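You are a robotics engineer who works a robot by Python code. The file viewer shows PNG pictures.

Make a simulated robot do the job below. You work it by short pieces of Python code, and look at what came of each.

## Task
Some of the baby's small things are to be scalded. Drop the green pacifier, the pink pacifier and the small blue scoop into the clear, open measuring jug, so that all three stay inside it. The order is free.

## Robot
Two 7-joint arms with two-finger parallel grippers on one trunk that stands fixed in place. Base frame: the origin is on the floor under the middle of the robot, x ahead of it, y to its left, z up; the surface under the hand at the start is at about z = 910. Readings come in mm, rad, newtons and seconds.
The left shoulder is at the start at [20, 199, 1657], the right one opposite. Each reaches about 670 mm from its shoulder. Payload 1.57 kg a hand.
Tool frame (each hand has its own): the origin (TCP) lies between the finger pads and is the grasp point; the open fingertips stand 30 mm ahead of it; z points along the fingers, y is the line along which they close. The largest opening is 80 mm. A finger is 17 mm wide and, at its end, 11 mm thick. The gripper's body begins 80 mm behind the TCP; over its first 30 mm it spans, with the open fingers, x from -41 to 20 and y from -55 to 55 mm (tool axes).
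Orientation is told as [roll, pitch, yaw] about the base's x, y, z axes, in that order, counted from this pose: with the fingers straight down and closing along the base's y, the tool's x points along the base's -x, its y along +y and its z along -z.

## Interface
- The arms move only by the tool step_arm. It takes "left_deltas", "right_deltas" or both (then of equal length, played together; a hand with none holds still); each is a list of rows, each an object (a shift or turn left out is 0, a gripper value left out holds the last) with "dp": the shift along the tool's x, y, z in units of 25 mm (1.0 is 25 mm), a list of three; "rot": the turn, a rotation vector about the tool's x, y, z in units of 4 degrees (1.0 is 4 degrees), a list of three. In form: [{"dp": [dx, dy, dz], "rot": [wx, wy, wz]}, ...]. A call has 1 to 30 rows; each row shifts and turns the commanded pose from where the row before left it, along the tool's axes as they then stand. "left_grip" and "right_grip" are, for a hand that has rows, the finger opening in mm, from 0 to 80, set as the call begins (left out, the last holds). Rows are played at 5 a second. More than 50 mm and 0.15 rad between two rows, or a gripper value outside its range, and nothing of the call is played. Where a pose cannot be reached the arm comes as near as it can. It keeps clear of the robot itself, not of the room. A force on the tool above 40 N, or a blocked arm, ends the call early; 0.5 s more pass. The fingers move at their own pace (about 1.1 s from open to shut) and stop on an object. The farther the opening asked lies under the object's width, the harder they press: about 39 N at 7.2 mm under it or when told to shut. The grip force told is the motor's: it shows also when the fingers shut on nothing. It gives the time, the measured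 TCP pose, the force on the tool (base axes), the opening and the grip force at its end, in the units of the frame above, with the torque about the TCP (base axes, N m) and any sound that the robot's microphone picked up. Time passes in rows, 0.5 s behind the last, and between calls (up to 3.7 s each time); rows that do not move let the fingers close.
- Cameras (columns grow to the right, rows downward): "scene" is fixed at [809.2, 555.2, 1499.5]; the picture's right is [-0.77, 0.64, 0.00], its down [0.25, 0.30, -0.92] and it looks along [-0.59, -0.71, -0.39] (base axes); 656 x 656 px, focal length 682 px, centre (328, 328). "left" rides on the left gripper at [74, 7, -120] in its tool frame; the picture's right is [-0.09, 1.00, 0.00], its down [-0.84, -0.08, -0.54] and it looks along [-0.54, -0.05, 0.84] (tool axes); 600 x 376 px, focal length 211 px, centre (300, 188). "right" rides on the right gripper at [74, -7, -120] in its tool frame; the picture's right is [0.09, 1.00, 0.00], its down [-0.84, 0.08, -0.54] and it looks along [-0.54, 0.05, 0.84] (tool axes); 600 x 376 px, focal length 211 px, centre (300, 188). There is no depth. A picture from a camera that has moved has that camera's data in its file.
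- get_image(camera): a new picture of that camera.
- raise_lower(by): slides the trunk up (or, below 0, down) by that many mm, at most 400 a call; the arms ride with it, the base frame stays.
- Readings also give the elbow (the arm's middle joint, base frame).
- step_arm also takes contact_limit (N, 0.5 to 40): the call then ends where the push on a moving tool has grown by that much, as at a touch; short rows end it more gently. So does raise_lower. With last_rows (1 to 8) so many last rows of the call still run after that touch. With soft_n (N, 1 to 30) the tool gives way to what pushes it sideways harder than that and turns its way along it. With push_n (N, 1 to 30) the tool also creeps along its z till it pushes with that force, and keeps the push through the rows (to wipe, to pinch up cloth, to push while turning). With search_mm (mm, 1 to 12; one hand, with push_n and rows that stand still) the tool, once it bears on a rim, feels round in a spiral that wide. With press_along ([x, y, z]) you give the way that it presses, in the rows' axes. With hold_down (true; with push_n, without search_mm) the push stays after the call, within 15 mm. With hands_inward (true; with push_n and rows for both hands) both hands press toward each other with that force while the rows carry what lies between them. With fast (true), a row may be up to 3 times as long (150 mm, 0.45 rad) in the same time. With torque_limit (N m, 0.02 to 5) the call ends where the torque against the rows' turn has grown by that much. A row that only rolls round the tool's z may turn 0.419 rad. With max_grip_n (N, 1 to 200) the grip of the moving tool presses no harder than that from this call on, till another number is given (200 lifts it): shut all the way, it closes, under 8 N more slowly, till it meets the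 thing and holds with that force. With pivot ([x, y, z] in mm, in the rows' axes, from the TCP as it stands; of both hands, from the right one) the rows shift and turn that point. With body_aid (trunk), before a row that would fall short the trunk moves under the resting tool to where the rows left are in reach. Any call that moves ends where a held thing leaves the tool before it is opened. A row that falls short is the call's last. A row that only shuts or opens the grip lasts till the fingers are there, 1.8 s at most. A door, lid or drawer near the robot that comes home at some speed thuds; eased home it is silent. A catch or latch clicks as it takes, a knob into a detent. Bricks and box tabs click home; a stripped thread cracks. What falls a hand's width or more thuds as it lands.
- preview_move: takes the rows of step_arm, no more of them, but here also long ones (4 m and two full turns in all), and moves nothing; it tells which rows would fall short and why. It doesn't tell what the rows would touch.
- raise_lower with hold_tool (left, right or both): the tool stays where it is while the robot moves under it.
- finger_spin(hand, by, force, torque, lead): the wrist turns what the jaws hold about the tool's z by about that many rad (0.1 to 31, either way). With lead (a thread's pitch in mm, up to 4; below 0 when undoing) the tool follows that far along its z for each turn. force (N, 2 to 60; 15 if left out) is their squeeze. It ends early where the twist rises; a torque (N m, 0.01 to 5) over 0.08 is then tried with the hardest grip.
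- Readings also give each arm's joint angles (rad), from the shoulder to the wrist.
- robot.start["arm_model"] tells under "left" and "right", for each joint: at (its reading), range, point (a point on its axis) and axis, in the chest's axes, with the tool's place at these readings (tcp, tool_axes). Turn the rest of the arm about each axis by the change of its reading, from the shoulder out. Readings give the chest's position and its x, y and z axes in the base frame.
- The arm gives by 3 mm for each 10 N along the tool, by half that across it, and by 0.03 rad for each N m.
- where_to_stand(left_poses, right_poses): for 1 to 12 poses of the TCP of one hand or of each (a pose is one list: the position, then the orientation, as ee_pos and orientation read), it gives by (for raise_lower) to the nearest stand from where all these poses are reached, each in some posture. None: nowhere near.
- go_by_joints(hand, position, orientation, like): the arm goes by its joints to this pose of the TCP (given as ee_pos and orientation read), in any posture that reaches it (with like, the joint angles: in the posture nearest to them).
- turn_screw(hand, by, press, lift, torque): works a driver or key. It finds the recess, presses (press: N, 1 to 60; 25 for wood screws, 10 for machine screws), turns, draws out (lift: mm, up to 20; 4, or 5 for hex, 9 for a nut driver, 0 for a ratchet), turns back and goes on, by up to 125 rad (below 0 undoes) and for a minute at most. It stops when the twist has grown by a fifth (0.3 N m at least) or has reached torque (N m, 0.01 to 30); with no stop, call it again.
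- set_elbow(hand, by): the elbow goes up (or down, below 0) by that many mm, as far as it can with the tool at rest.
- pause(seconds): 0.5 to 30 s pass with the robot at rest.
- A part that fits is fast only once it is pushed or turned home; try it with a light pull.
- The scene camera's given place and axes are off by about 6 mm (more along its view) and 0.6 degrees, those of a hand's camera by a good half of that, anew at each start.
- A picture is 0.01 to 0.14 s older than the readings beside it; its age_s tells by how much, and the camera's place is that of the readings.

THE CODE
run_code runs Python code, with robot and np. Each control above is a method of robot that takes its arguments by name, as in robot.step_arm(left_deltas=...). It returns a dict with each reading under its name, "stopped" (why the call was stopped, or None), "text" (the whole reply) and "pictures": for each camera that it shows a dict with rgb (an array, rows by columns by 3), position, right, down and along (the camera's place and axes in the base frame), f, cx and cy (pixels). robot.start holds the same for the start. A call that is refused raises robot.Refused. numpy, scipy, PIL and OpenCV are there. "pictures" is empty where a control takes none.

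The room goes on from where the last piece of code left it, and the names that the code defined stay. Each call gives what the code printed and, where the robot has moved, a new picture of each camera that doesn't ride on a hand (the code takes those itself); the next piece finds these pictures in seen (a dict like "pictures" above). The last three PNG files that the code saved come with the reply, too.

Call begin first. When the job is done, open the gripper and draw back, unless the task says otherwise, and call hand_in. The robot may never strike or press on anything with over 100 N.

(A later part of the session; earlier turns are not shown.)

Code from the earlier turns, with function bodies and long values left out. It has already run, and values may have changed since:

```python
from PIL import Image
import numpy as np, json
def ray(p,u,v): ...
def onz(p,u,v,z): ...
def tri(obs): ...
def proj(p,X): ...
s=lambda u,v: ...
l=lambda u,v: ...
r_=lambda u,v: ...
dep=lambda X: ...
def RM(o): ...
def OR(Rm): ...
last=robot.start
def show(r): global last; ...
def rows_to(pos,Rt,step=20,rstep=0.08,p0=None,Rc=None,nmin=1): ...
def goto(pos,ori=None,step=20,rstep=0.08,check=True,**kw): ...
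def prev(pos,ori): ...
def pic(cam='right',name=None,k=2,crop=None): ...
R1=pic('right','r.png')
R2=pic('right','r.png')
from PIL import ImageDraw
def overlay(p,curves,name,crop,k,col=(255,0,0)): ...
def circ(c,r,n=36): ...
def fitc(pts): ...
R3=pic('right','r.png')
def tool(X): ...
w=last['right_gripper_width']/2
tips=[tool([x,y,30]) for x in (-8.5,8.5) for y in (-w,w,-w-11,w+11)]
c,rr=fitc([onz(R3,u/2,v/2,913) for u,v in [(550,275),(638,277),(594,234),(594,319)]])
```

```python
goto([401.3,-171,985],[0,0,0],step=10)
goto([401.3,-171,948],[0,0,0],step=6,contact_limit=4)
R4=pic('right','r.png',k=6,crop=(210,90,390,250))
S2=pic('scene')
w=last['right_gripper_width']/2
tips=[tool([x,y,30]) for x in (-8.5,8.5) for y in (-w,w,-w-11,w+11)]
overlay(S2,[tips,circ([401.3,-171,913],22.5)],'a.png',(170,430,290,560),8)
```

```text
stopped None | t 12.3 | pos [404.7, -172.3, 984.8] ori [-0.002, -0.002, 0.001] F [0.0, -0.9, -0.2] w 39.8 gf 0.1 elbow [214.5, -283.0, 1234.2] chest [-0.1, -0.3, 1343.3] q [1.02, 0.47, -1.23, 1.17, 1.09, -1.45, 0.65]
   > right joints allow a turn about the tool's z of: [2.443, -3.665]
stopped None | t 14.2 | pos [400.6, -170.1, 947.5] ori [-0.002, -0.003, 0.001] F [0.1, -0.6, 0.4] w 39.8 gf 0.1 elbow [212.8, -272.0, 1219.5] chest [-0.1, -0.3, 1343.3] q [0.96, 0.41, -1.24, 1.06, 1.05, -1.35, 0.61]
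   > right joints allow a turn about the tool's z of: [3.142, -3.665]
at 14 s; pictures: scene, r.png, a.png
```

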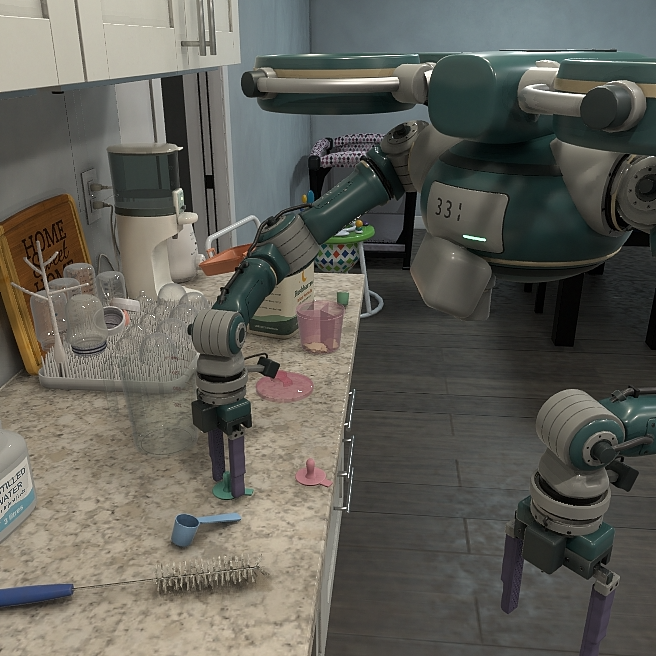

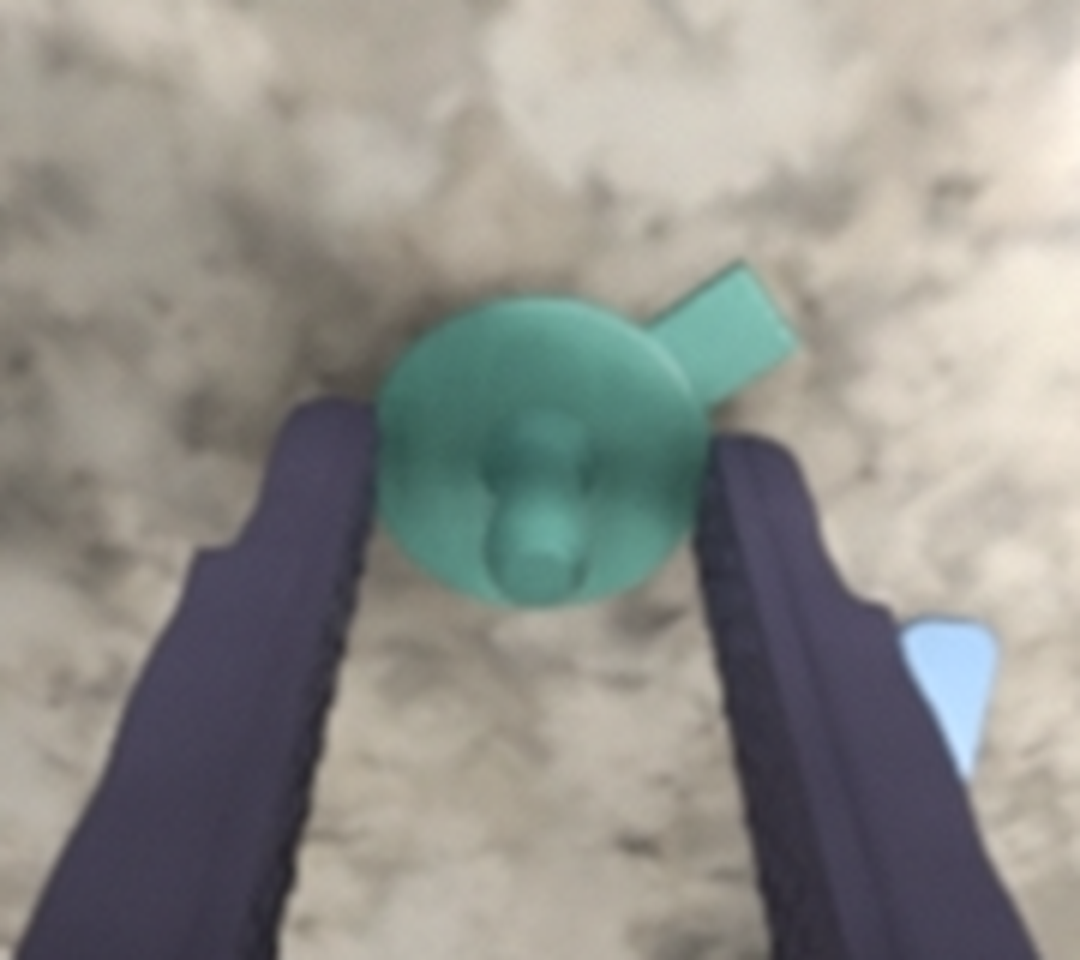

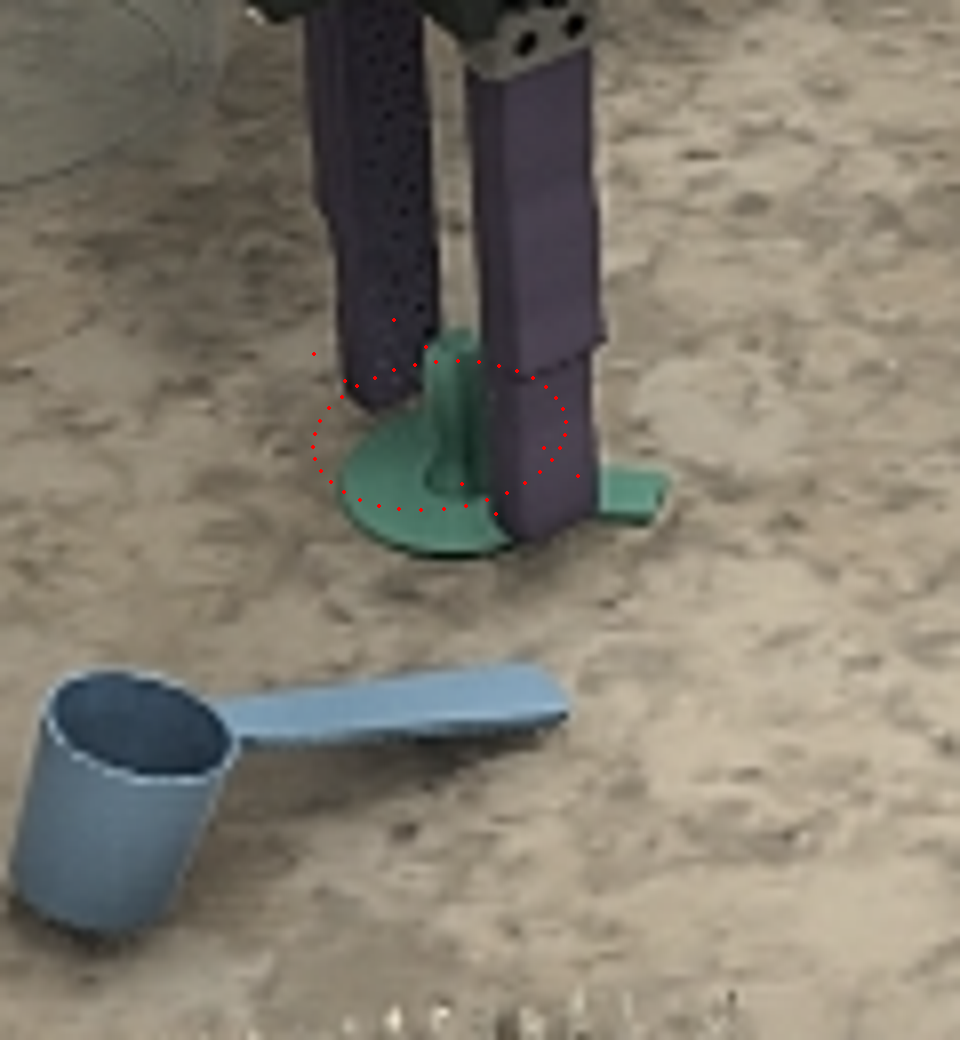

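```python
Z={'dp':[0,0,0],'rot':[0,0,0]}
show(robot.step_arm(right_deltas=[Z]*8,right_grip=0,max_grip_n=10))
p=np.array(last['right_ee_pos'])
goto(p+[0,0,40],step=8)
R5=pic('right','r.png',k=6,crop=(210,90,390,250))
```

```text
stopped None | t 18.2 | pos [400.5, -170.1, 947.5] ori [-0.002, -0.003, 0.001] F [-0.1, 0.5, 0.9] w 11.5 gf 6.9 elbow [212.8, -272.0, 1219.5] chest [-0.1, -0.3, 1343.3] q [0.96, 0.41, -1.24, 1.06, 1.05, -1.35, 0.61]
   > right joints allow a turn about the tool's z of: [3.142, -3.665]
stopped None | t 19.6 | pos [399.6, -170.4, 987.3] ori [0.003, 0.002, -0.001] F [0.3, 0.2, -0.7] w 11.5 gf 6.6 elbow [217.5, -286.0, 1234.1] chest [0.3, -0.7, 1344.3] q [1.03, 0.48, -1.24, 1.2, 1.11, -1.45, 0.67]
   > right joints allow a turn about the tool's z of: [2.443, -3.665]
at 20 s; pictures: scene, r.png
```

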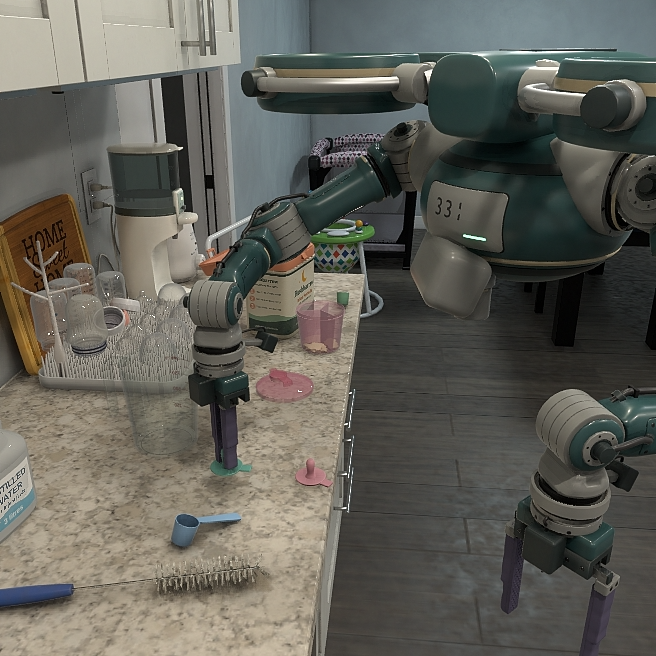

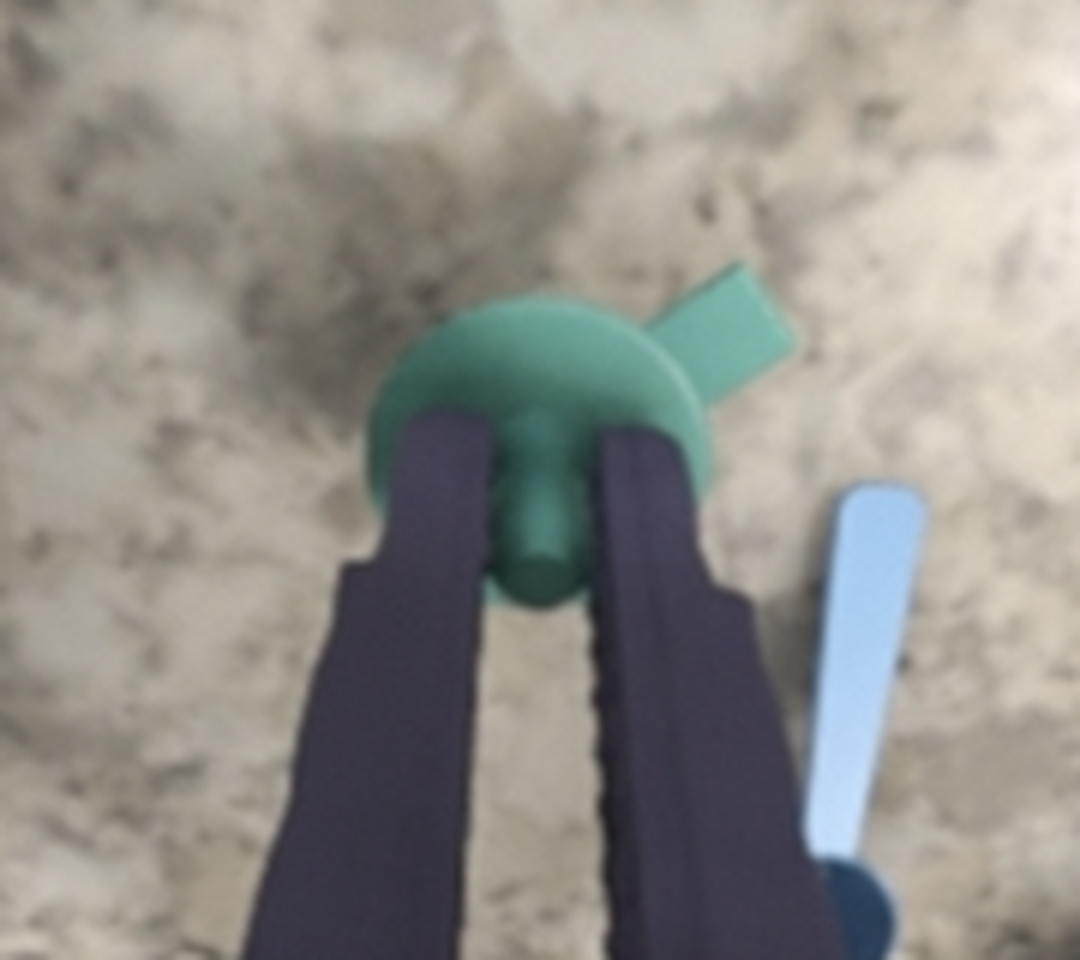

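```python
goto([400,-175,1130],[0,0,0],step=15)
goto([407,-351,1125],[0,0,-0.3],step=15)
prev([407,-351,990],[0,0,-0.3])
R6=pic('right')
overlay(R6,[circ([407,-351,918],41),circ([407,-351,1055],58)],'a.png',(180,40,420,260),5)
```

```text
stopped stopped in row 5 (right hand): the held thing left the tool; the commanded pose is now the measured one | t 20.9 | pos [399.1, -172.4, 1026.4] ori [0.004, -0.004, 0.002] F [0.0, -0.1, 0.4] w 0.0 gf 9.7 elbow [217.2, -302.0, 1249.6] chest [0.4, -0.7, 1344.3] q [1.08, 0.53, -1.2, 1.32, 1.14, -1.56, 0.71]
   > right joints allow a turn about the tool's z of: [3.142, -3.665]
   > stopped in row 5 (right hand): the held thing left the tool; the commanded pose is now the measured one
stopped None | t 24.3 | pos [409.8, -348.8, 1126.0] ori [0.004, 0.001, -0.304] F [0.0, 0.8, 0.5] w 0.0 gf 23.1 elbow [189.0, -366.5, 1304.5] chest [0.3, -0.7, 1344.3] q [1.26, 0.86, -1.03, 1.13, 1.25, -1.75, 0.49]
   > right joints allow a turn about the tool's z of: [2.618, -3.491]
every row is in reach
at 24 s; pictures: scene, a.png
```

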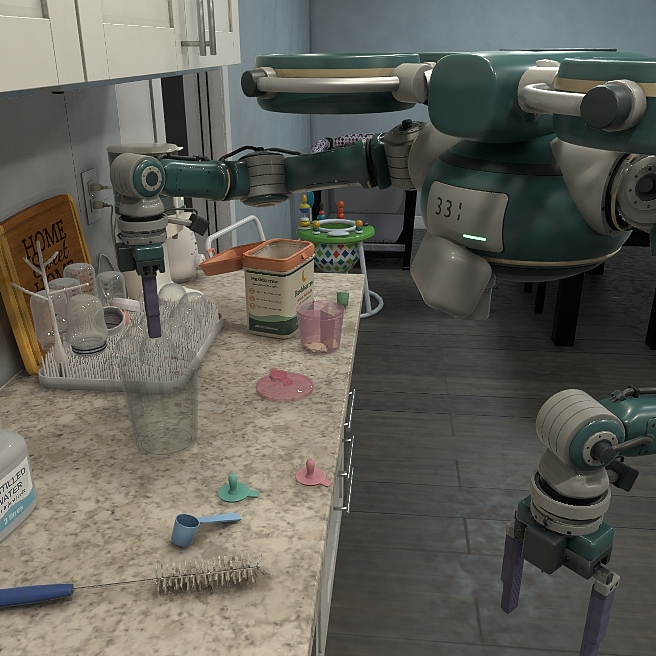

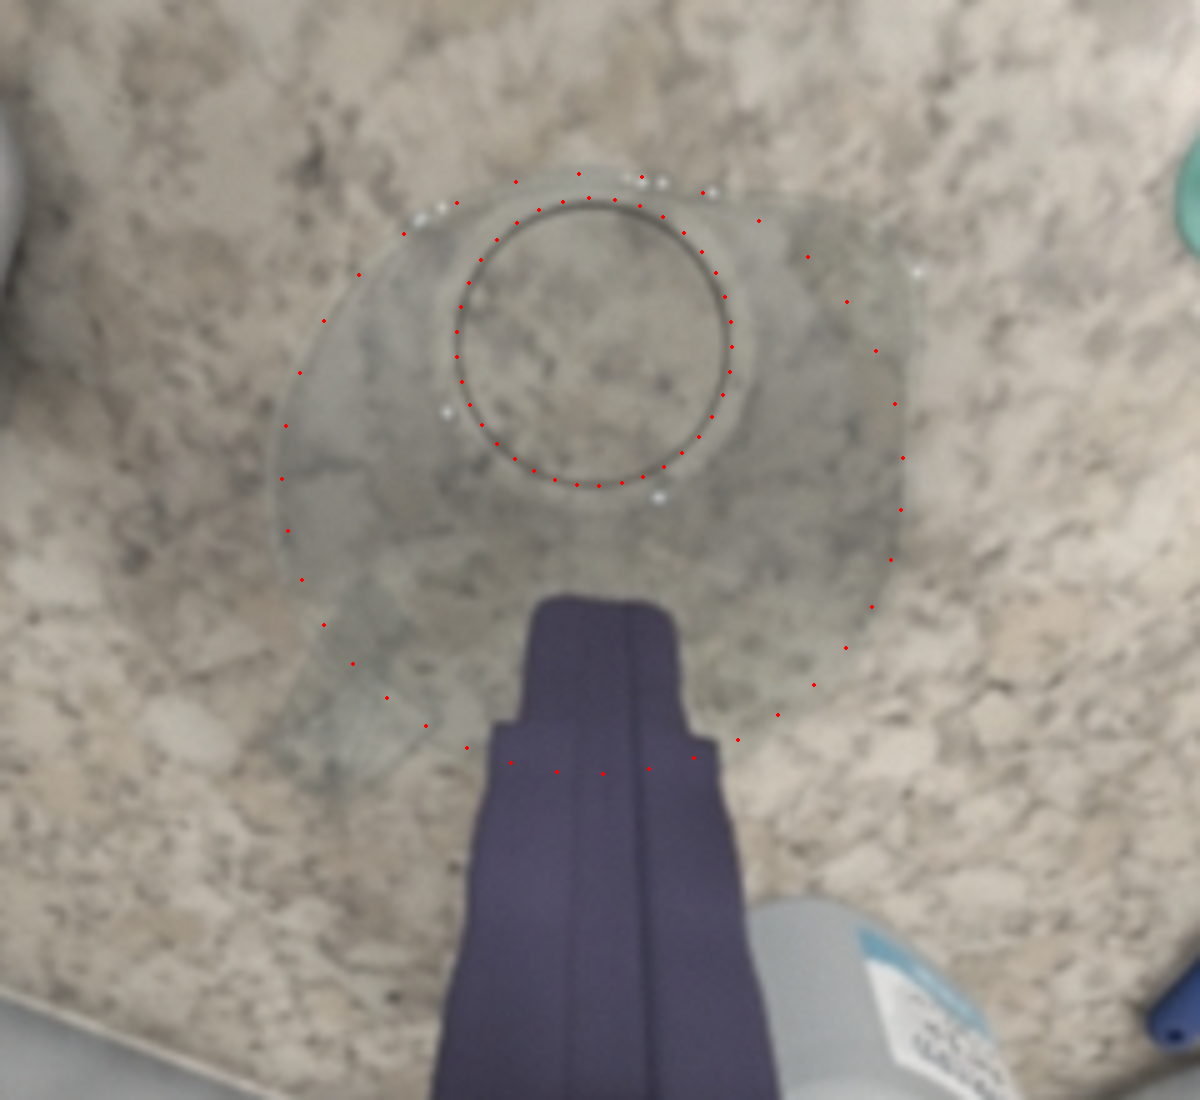

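```python
def go(*a,**k):
    r=goto(*a,**k)
    if r['stopped']: raise RuntimeError(r['stopped'])
    return r
go([400,-165,1125],[0,0,0],right_grip=40)
go([400,-163,1000],[0,0,0])
R7=pic('right','r.png',k=6,crop=(210,70,390,230))
import cv2
def mask(p,col):
    h=cv2.cvtColor(p['rgb'],cv2.COLOR_RGB2HSV).astype(int)
    if col=='g': m=(h[...,0]>65)&(h[...,0]<92)&(h[...,1]>55)
    elif col=='p': m=((h[...,0]>160)|(h[...,0]<3))&(h[...,1]>50)&(h[...,2]>90)
    else: m=(h[...,0]>95)&(h[...,0]<112)&(h[...,1]>55)
    return m.astype(np.uint8)
def disc(p,col,z=919,near=None):
    m=mask(p,col); cs,_=cv2.findContours(m,cv2.RETR_EXTERNAL,cv2.CHAIN_APPROX_NONE)
    cs=[c for c in cs if cv2.contourArea(c)>150]
    if near is not None: cs=[min(cs,key=lambda c:np.linalg.norm(c[:,0].mean(0)+.5-proj(p,[*near,z])))]
    c=max(cs,key=cv2.contourArea)[:,0]+0.5
    pts=np.array([onz(p,u,v,z) for u,v in c]); keep=np.ones(len(pts),bool)
    for th in (6,3,2,1.2,1):
        cc,rr=fitc(pts[keep]); keep=np.abs(np.linalg.norm(pts[:,:2]-cc,axis=1)-rr)<th
    return cc,rr,keep.mean()
print(disc(R3,'g'),disc(R7,'g'))
```

```text
stopped None | t 26.7 | pos [397.6, -166.7, 1125.3] ori [-0.011, 0.005, -0.002] F [0.3, -0.3, -0.2] w 40.0 gf 0.0 elbow [228.4, -299.3, 1287.4] chest [0.1, 0.1, 1347.8] q [1.25, 0.54, -1.1, 1.44, 1.24, -1.83, 0.8]
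   > right joints allow a turn about the tool's z of: [2.269, -3.84]
stopped None | t 28.6 | pos [400.2, -163.7, 997.8] ori [0.005, -0.004, 0.008] F [0.3, 1.0, 0.6] w 40.0 gf 0.1 elbow [216.6, -287.8, 1239.0] chest [0.7, 0.1, 1344.5] q [1.04, 0.48, -1.23, 1.24, 1.1, -1.48, 0.69]
   > right joints allow a turn about the tool's z of: [3.142, -3.665]
(array([ 403.3, -171.3]), np.float64(21.816324463158942), np.float64(0.7801418439716312)) (array([ 399.9, -161.6]), np.float64(21.769913914861505), np.float64(0.7702702702702703))
at 29 s; pictures: scene, r.png
```

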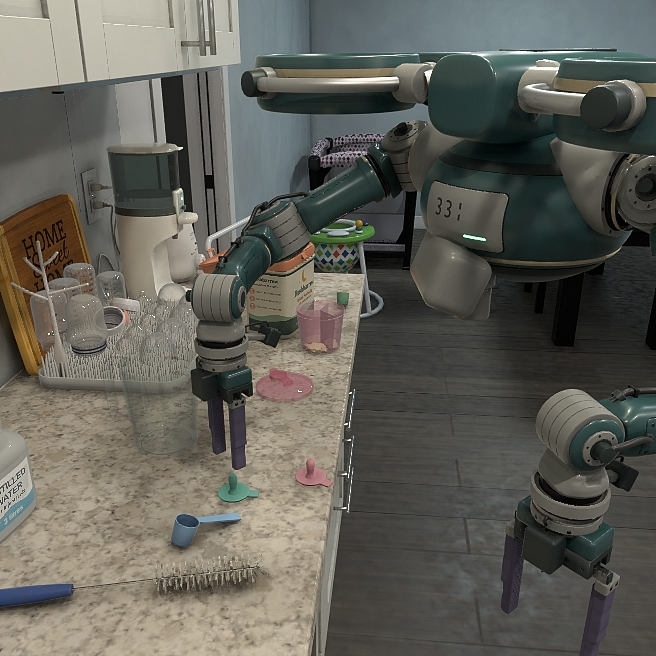

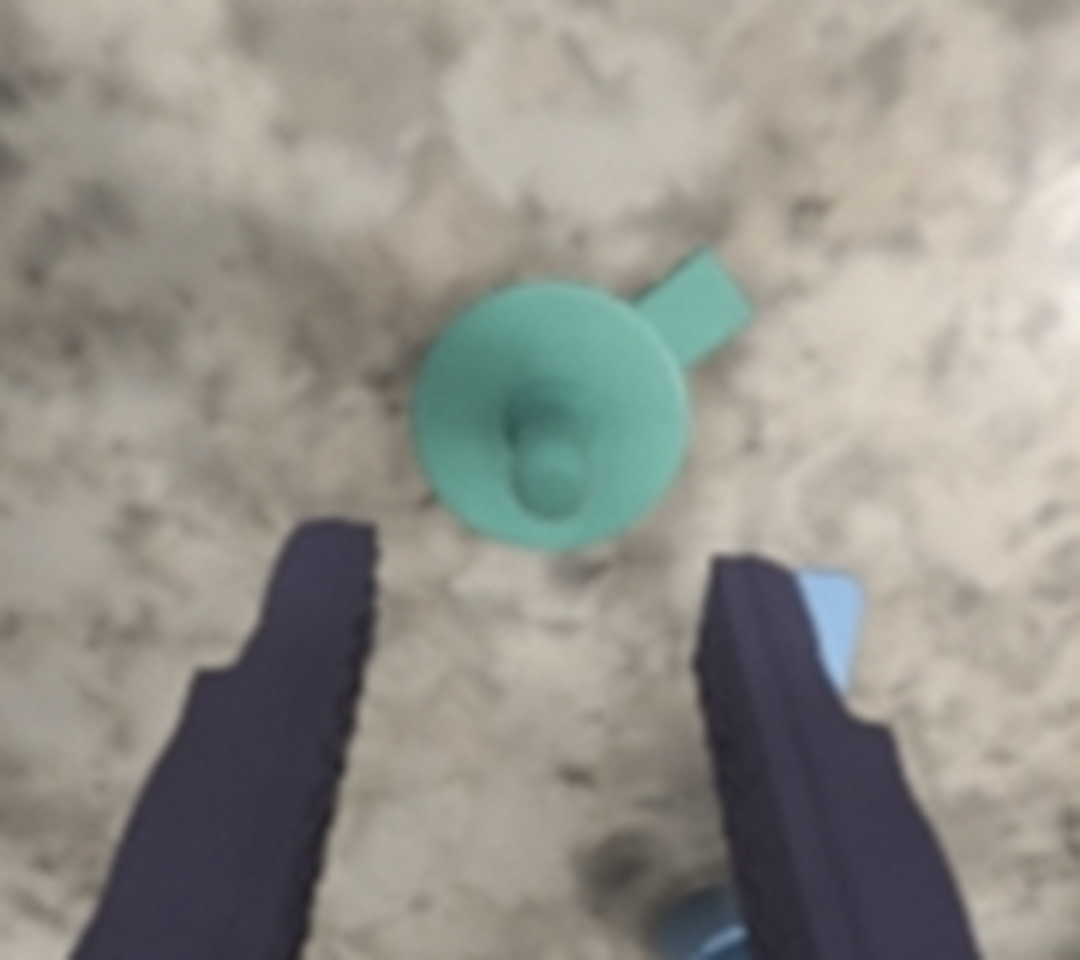

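```python
print(disc(R4,'g',z=917),disc(R5,'g',z=957))
go([398.5,-161.3,965],[0,0,0],step=8,right_grip=30)
go([398.5,-161.3,950],[0,0,0],step=4)
R8=pic('right'); print(disc(R8,'g',z=917))
r=goto([398.5,-161.3,936],[0,0,0],step=1,contact_limit=3)
R8=pic('right','r.png',k=6,crop=(210,90,390,250))
```

```text
(array([ 404.1, -171.8]), np.float64(22.28354129800493), np.float64(0.7252747252747253)) (array([ 401.8, -171.1]), np.float64(20.88968978682431), np.float64(0.2875))
stopped None | t 30.6 | pos [397.9, -159.7, 967.2] ori [-0.002, 0.004, -0.001] F [0.7, -0.3, -0.2] w 34.0 gf 0.0 elbow [213.1, -276.1, 1226.8] chest [0.7, 0.1, 1344.5] q [0.99, 0.43, -1.25, 1.14, 1.07, -1.41, 0.67]
   > right joints allow a turn about the tool's z of: [2.443, -3.665]
stopped None | t 32.2 | pos [400.2, -162.4, 948.7] ori [0.002, -0.001, -0.003] F [-0.4, 0.2, -0.4] w 30.9 gf 0.1 elbow [217.0, -266.6, 1217.9] chest [0.7, 0.1, 1344.5] q [0.96, 0.4, -1.25, 1.05, 1.06, -1.35, 0.63]
   > right joints allow a turn about the tool's z of: [3.142, -3.665]
(array([ 400.3, -161.3]), np.float64(22.37138976580675), np.float64(0.544973544973545))
stopped stopped in row 8 (right hand): the force on the tool changed by as much as was asked; the commanded pose now lies on the row's line, as far along as the tool got | t 34.3 | pos [398.2, -161.8, 943.5] ori [0.001, -0.001, -0.003] F [-0.7, 1.5, -0.4] w 34.0 gf 0.1 elbow [211.8, -267.7, 1217.9] chest [0.7, 0.1, 1344.4] q [0.95, 0.39, -1.25, 1.05, 1.05, -1.34, 0.63]
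   > right joints allow a turn about the tool's z of: [3.142, -3.665]
   > stopped in row 8 (right hand): the force on the tool changed by as much as was asked; the commanded pose now lies on the row's line, as far along as the tool got
at 34 s; pictures: scene, r.png
```

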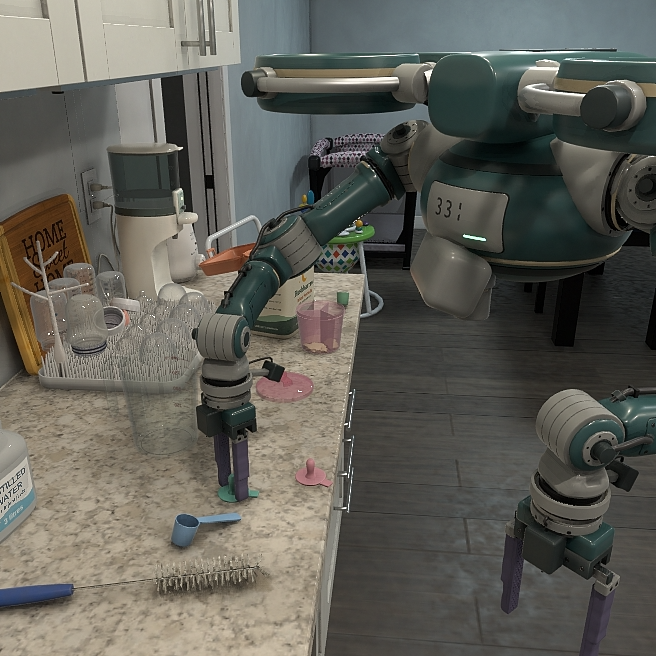

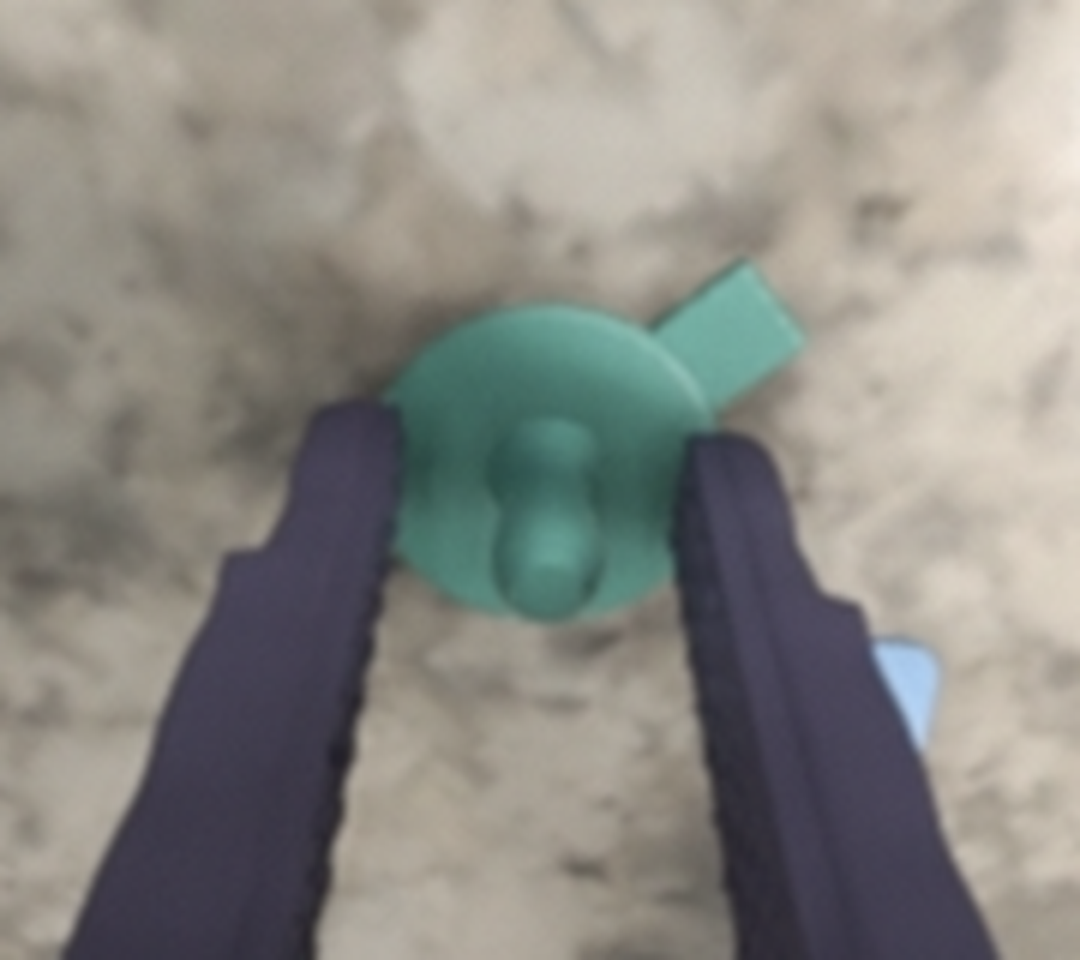

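```python
go([399,-161.3,945.5],[0,0,0],step=2,max_grip_n=200)
for i in range(2): show(robot.step_arm(right_deltas=[Z]*2))
show(robot.step_arm(right_deltas=[Z]*8,right_grip=8))
p=np.array(last['right_ee_pos'])
go(p+[0,0,8],step=3)
A=pic('right')
for i in range(4): show(robot.step_arm(right_deltas=[Z]*4))
B=pic('right')
Image.fromarray(np.hstack([A['rgb'][110:230,240:370],B['rgb'][110:230,240:370]])).resize((1300,600),Image.BICUBIC).save('a.png')
```

```text
stopped None | t 34.9 | pos [398.8, -159.4, 944.9] ori [0.001, 0.001, -0.003] F [-0.6, 0.8, 0.7] w 29.6 gf 0.1 elbow [214.0, -266.0, 1219.6] chest [0.7, 0.1, 1344.5] q [0.96, 0.38, -1.25, 1.04, 1.05, -1.34, 0.62]
   > right joints allow a turn about the tool's z of: [3.142, -3.665]
stopped None | t 35.4 | pos [398.9, -159.3, 945.0] ori [0.001, -0.001, -0.003] F [0.0, -0.8, -0.1] w 29.6 gf 0.1 elbow [214.0, -266.0, 1219.6] chest [0.7, 0.1, 1344.5] q [0.96, 0.38, -1.25, 1.04, 1.05, -1.34, 0.62]
   > right joints allow a turn about the tool's z of: [3.142, -3.665]
stopped None | t 35.9 | pos [398.9, -159.3, 945.0] ori [0.001, -0.001, -0.003] F [-0.5, -0.2, 0.0] w 29.6 gf 0.0 elbow [214.0, -266.0, 1219.6] chest [0.7, 0.1, 1344.5] q [0.96, 0.38, -1.25, 1.04, 1.05, -1.34, 0.62]
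   > right joints allow a turn about the tool's z of: [3.142, -3.665]
stopped None | t 38.3 | pos [398.9, -159.4, 944.9] ori [0.001, -0.001, -0.003] F [0.0, -0.2, -0.5] w 11.2 gf 17.5 elbow [214.0, -266.0, 1219.6] chest [0.7, 0.1, 1344.5] q [0.96, 0.38, -1.25, 1.04, 1.05, -1.34, 0.62]
   > right joints allow a turn about the tool's z of: [3.142, -3.665]
stopped None | t 39.3 | pos [399.2, -159.9, 953.3] ori [0.001, -0.001, -0.004] F [-0.3, -0.7, -0.7] w 11.2 gf 17.5 elbow [213.4, -268.2, 1220.3] chest [0.7, 0.1, 1344.5] q [0.97, 0.4, -1.24, 1.07, 1.05, -1.37, 0.64]
   > right joints allow a turn about the tool's z of: [3.142, -3.665]
stopped None | t 40.1 | pos [399.0, -159.7, 953.1] ori [0.001, -0.001, -0.003] F [-0.1, -0.8, 0.4] w 11.2 gf 17.4 elbow [213.4, -268.2, 1220.3] chest [0.7, 0.1, 1344.5] q [0.97, 0.4, -1.24, 1.07, 1.05, -1.37, 0.64]
   > right joints allow a turn about the tool's z of: [3.142, -3.665]
stopped None | t 41.0 | pos [399.0, -159.7, 953.1] ori [0.001, -0.001, -0.003] F [-0.5, -0.1, 0.0] w 11.2 gf 17.8 elbow [213.4, -268.2, 1220.3] chest [0.7, 0.1, 1344.5] q [0.97, 0.4, -1.24, 1.07, 1.05, -1.37, 0.64]
   > right joints allow a turn about the tool's z of: [3.142, -3.665]
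stopped None | t 41.9 | pos [399.0, -159.7, 953.1] ori [0.001, -0.001, -0.003] F [-0.4, 0.4, -0.4] w 11.2 gf 18.0 elbow [213.4, -268.2, 1220.3] chest [0.7, 0.1, 1344.5] q [0.97, 0.4, -1.24, 1.07, 1.05, -1.37, 0.64]
   > right joints allow a turn about the tool's z of: [3.142, -3.665]
stopped None | t 42.8 | pos [399.0, -159.7, 953.1] ori [0.001, -0.001, -0.003] F [-0.8, 0.1, -0.9] w 11.2 gf 17.5 elbow [213.4, -268.2, 1220.3] chest [0.7, 0.1, 1344.5] q [0.97, 0.4, -1.24, 1.07, 1.05, -1.37, 0.64]
   > right joints allow a turn about the tool's z of: [3.142, -3.665]
at 43 s; pictures: scene, a.png
```

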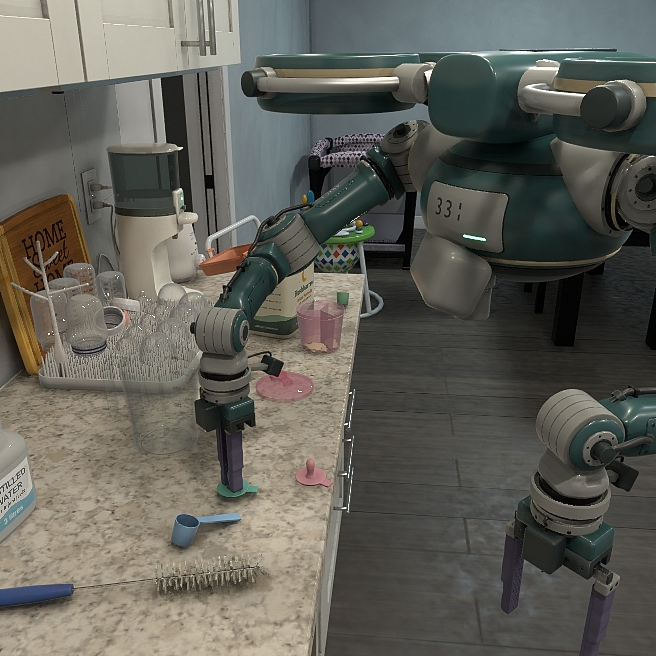

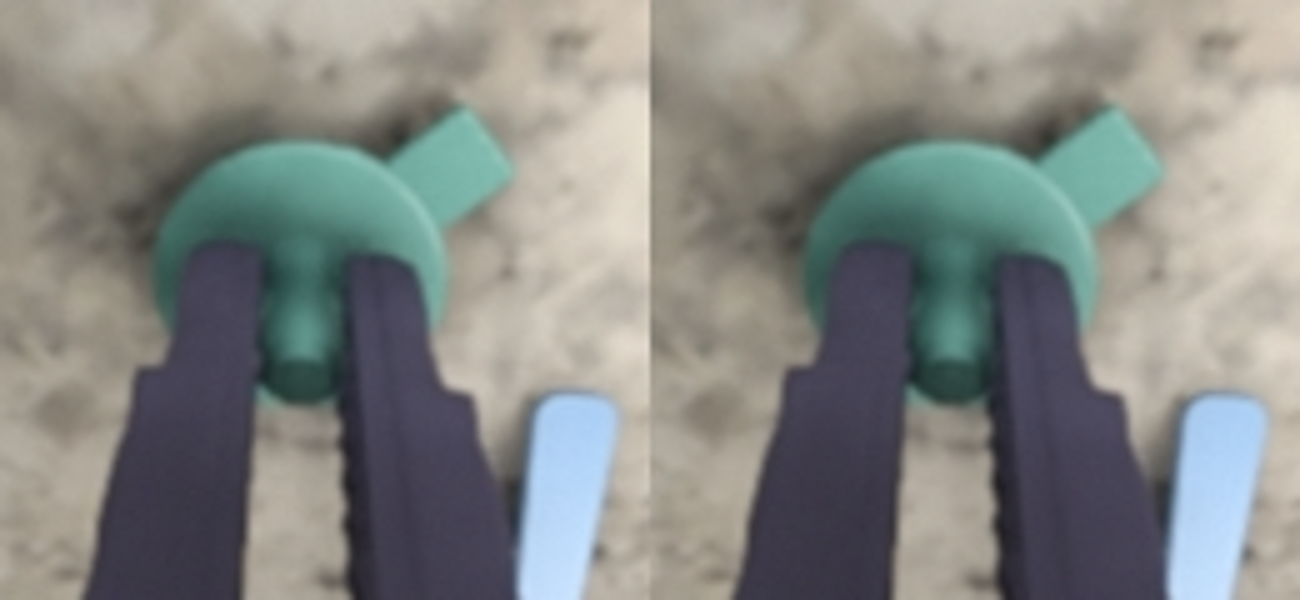

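```python
go([399,-185,975],[0,0,0],step=8)
go([399,-200,1120],[0,0,0],step=10)
go([407,-351,1120],[0,0,-0.3],step=12)
R9=pic('right')
overlay(R9,[circ([407,-351,918],41),circ([407,-351,1055],58)],'a.png',(180,40,420,260),4)
```

```text
stopped None | t 44.2 | pos [401.2, -185.2, 975.3] ori [0.001, -0.001, 0.005] F [-0.2, -0.8, 0.5] w 11.2 gf 17.4 elbow [210.9, -292.9, 1227.8] chest [0.7, 0.1, 1344.5] q [0.99, 0.5, -1.22, 1.18, 1.08, -1.42, 0.62]
   > right joints allow a turn about the tool's z of: [3.142, -3.665]
stopped None | t 47.6 | pos [397.9, -200.2, 1118.9] ori [0.002, -0.001, -0.004] F [-0.1, -0.5, 0.0] w 11.2 gf 17.4 elbow [217.5, -325.2, 1287.7] chest [0.7, 0.1, 1344.5] q [1.22, 0.64, -1.07, 1.47, 1.25, -1.81, 0.72]
   > right joints allow a turn about the tool's z of: [2.269, -3.665]
stopped None | t 50.7 | pos [406.0, -352.1, 1122.2] ori [-0.003, -0.003, -0.298] F [0.9, -0.2, 0.3] w 11.2 gf 18.2 elbow [184.8, -368.8, 1302.5] chest [-0.2, 0.1, 1342.6] q [1.25, 0.87, -1.03, 1.15, 1.26, -1.74, 0.49]
   > right joints allow a turn about the tool's z of: [2.618, -3.491]
at 51 s; pictures: scene, a.png
```

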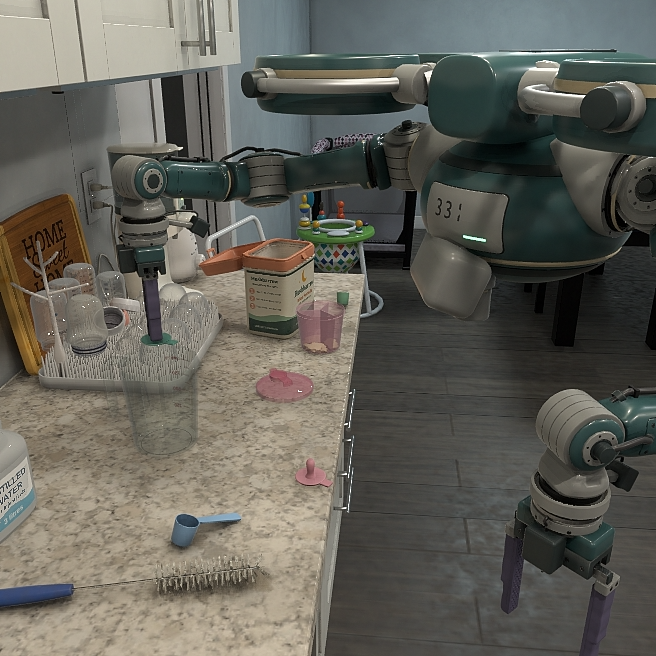

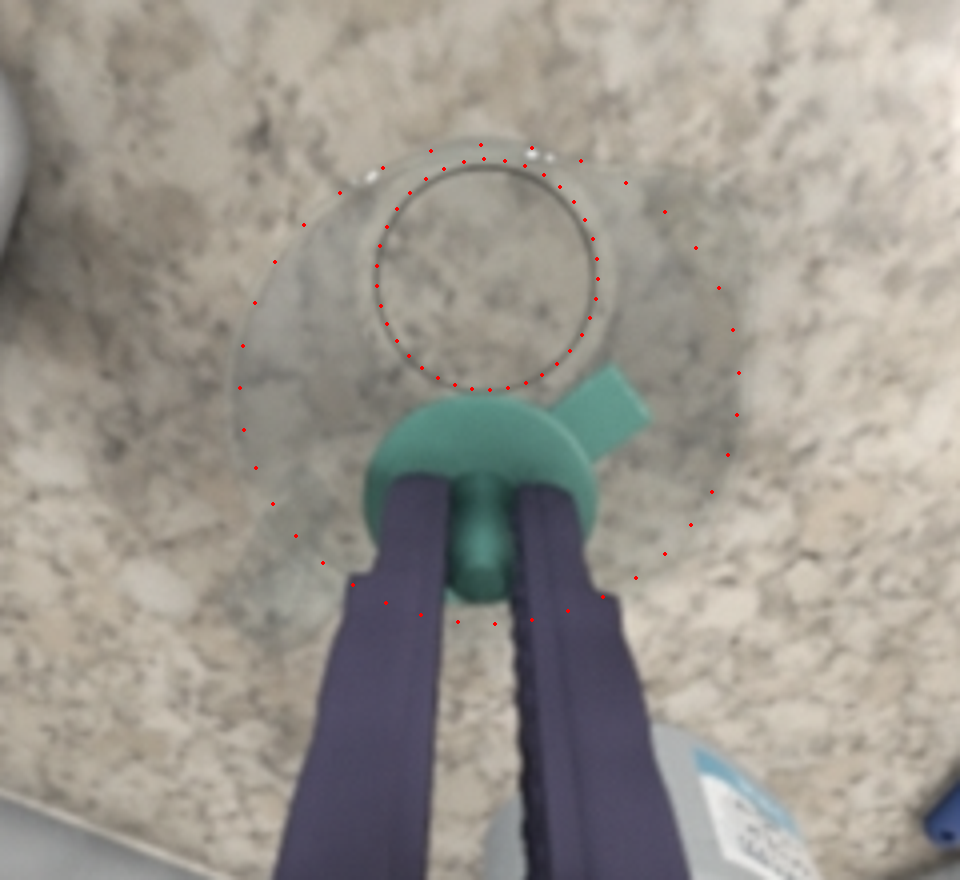

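```python
go([407,-351,995],[0,0,-0.3],step=6,contact_limit=3)
A=pic('right');SA=pic('scene')
show(robot.step_arm(right_deltas=[Z]*6,right_grip=24))
B=pic('right')
go([407,-351,1120],[0,0,-0.3],step=8,contact_limit=5)
C=pic('right')
Image.fromarray(np.hstack([x['rgb'][40:280,180:420] for x in (A,B,C)])).resize((1440,480),Image.BICUBIC).save('a.png')
Image.fromarray(SA['rgb']).crop((90,280,250,470)).resize((800,950),Image.BICUBIC).save('s.png')
```

```text
stopped None | t 56.1 | pos [406.6, -351.1, 993.3] ori [0.0, 0.003, -0.298] F [0.8, -0.6, -0.4] w 11.2 gf 17.1 elbow [190.2, -340.9, 1250.4] chest [-0.1, 0.1, 1342.6] q [1.01, 0.73, -1.06, 0.86, 1.19, -1.4, 0.36]
   > right joints allow a turn about the tool's z of: [2.618, -3.316]
stopped None | t 57.9 | pos [406.6, -351.0, 993.4] ori [0.0, 0.003, -0.298] F [0.2, -0.3, -0.6] w 24.3 gf 0.0 elbow [190.2, -340.9, 1250.4] chest [-0.1, 0.1, 1342.6] q [1.01, 0.73, -1.06, 0.86, 1.19, -1.4, 0.36]
   > right joints allow a turn about the tool's z of: [2.618, -3.316]
stopped None | t 63.4 | pos [406.4, -349.7, 1120.2] ori [0.0, 0.001, -0.308] F [0.0, -0.5, 0.0] w 24.3 gf 0.1 elbow [186.6, -367.1, 1300.0] chest [-0.1, 0.1, 1343.0] q [1.25, 0.87, -1.03, 1.14, 1.26, -1.74, 0.5]
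   > right joints allow a turn about the tool's z of: [2.618, -3.491]
at 63 s; pictures: scene, a.png, s.png
```

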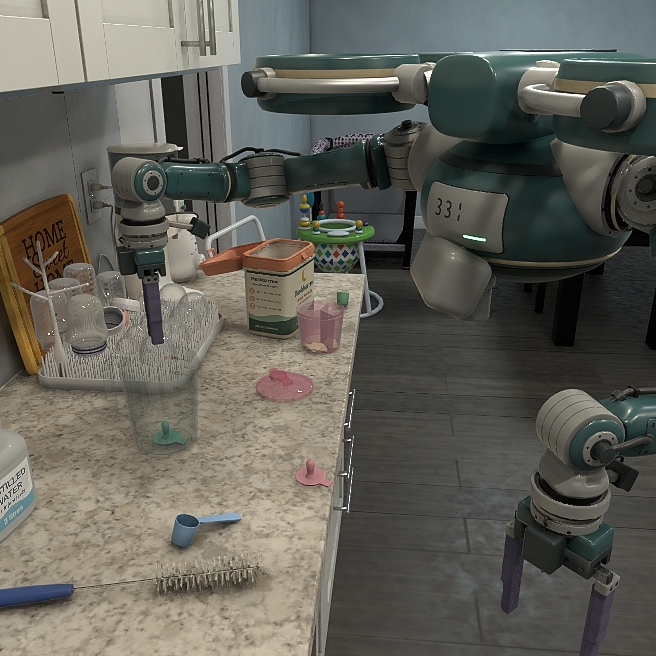

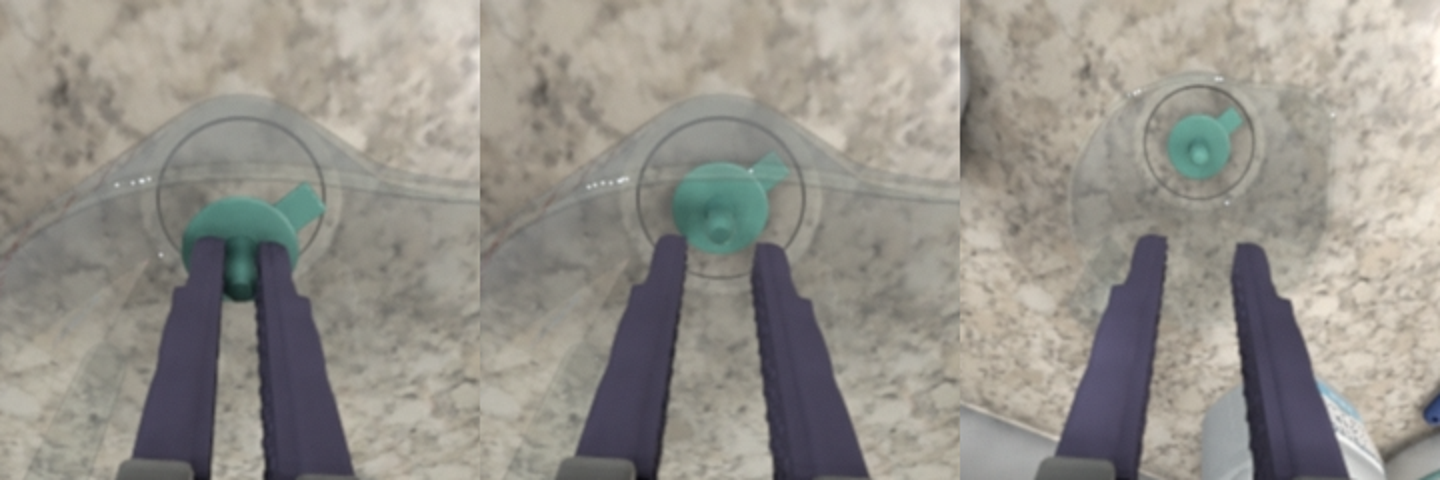

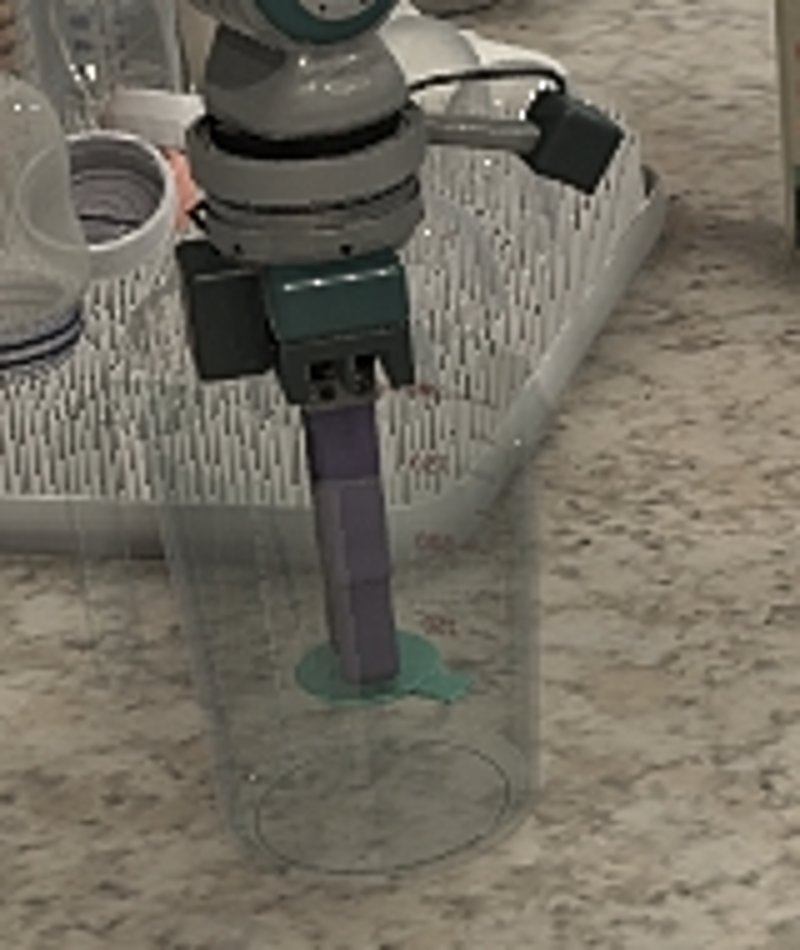

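```python
go([370,-200,1115],[0,0,-0.1],step=18,right_grip=36)
go([288,-121,995],[0,0,0],step=15)
R10=pic('right','r.png',k=5,crop=(190,60,410,240))
print(disc(R10,'p',z=917,near=(288,-121)))
```

```text
stopped None | t 65.6 | pos [369.3, -201.6, 1114.4] ori [0.0, 0.001, -0.095] F [-0.3, -0.5, -1.4] w 36.2 gf 0.0 elbow [203.2, -342.5, 1279.5] chest [-1.1, 0.9, 1346.0] q [1.17, 0.73, -1.08, 1.65, 1.29, -1.8, 0.91]
   > right joints allow a turn about the tool's z of: [2.094, -3.84]
stopped None | t 68.5 | pos [289.5, -119.8, 995.8] ori [0.0, -0.002, -0.003] F [0.4, 0.3, -0.8] w 36.2 gf 0.1 elbow [184.8, -312.8, 1212.2] chest [-1.1, 0.9, 1346.0] q [0.85, 0.61, -1.27, 1.88, 0.98, -1.6, 1.18]
   > right joints allow a turn about the tool's z of: [2.269, -4.363]
(array([ 291.4, -121.5]), np.float64(22.81682712722569), np.float64(0.7483443708609272))
at 69 s; pictures: scene, r.png
```

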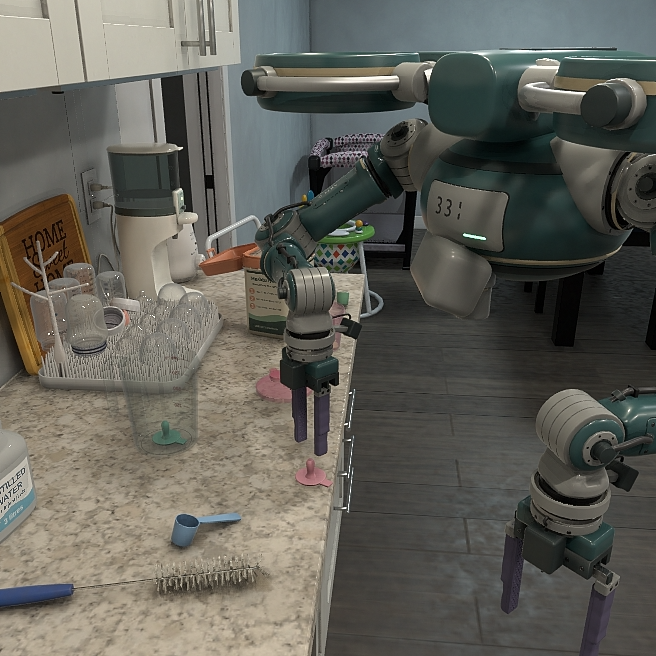

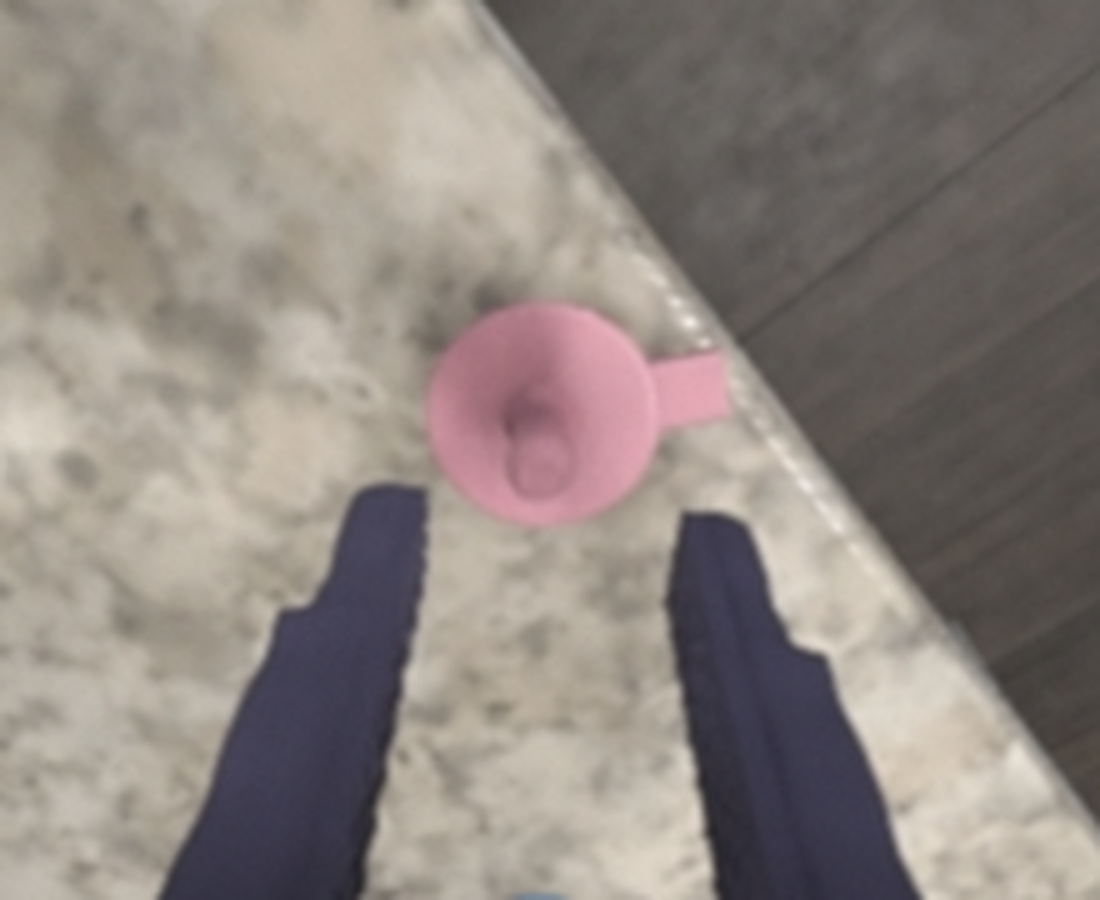

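```python
go([289.7,-121.3,965],[0,0,0],step=8)
go([289.7,-121.3,946.5],[0,0,0],step=3,contact_limit=4)
R11=pic('right','r.png',k=6,crop=(210,90,390,250))
print(disc(R11,'p',z=917,near=(288,-121)))
```

```text
stopped None | t 70.0 | pos [287.9, -121.5, 963.7] ori [-0.002, 0.002, 0.003] F [0.3, 0.0, -0.3] w 36.2 gf 0.0 elbow [176.7, -312.0, 1202.4] chest [-1.1, 0.9, 1346.0] q [0.8, 0.59, -1.31, 1.8, 0.92, -1.52, 1.13]
   > right joints allow a turn about the tool's z of: [2.793, -4.363]
stopped None | t 71.6 | pos [292.2, -120.5, 946.9] ori [0.001, 0.001, -0.005] F [0.3, 0.9, -0.7] w 36.2 gf 0.1 elbow [174.6, -305.5, 1198.8] chest [-1.1, 0.9, 1346.0] q [0.78, 0.57, -1.32, 1.72, 0.9, -1.47, 1.11]
   > right joints allow a turn about the tool's z of: [2.793, -4.363]
(array([ 292.2, -121.4]), np.float64(22.964965571618418), np.float64(0.61))
at 72 s; pictures: scene, r.png
```

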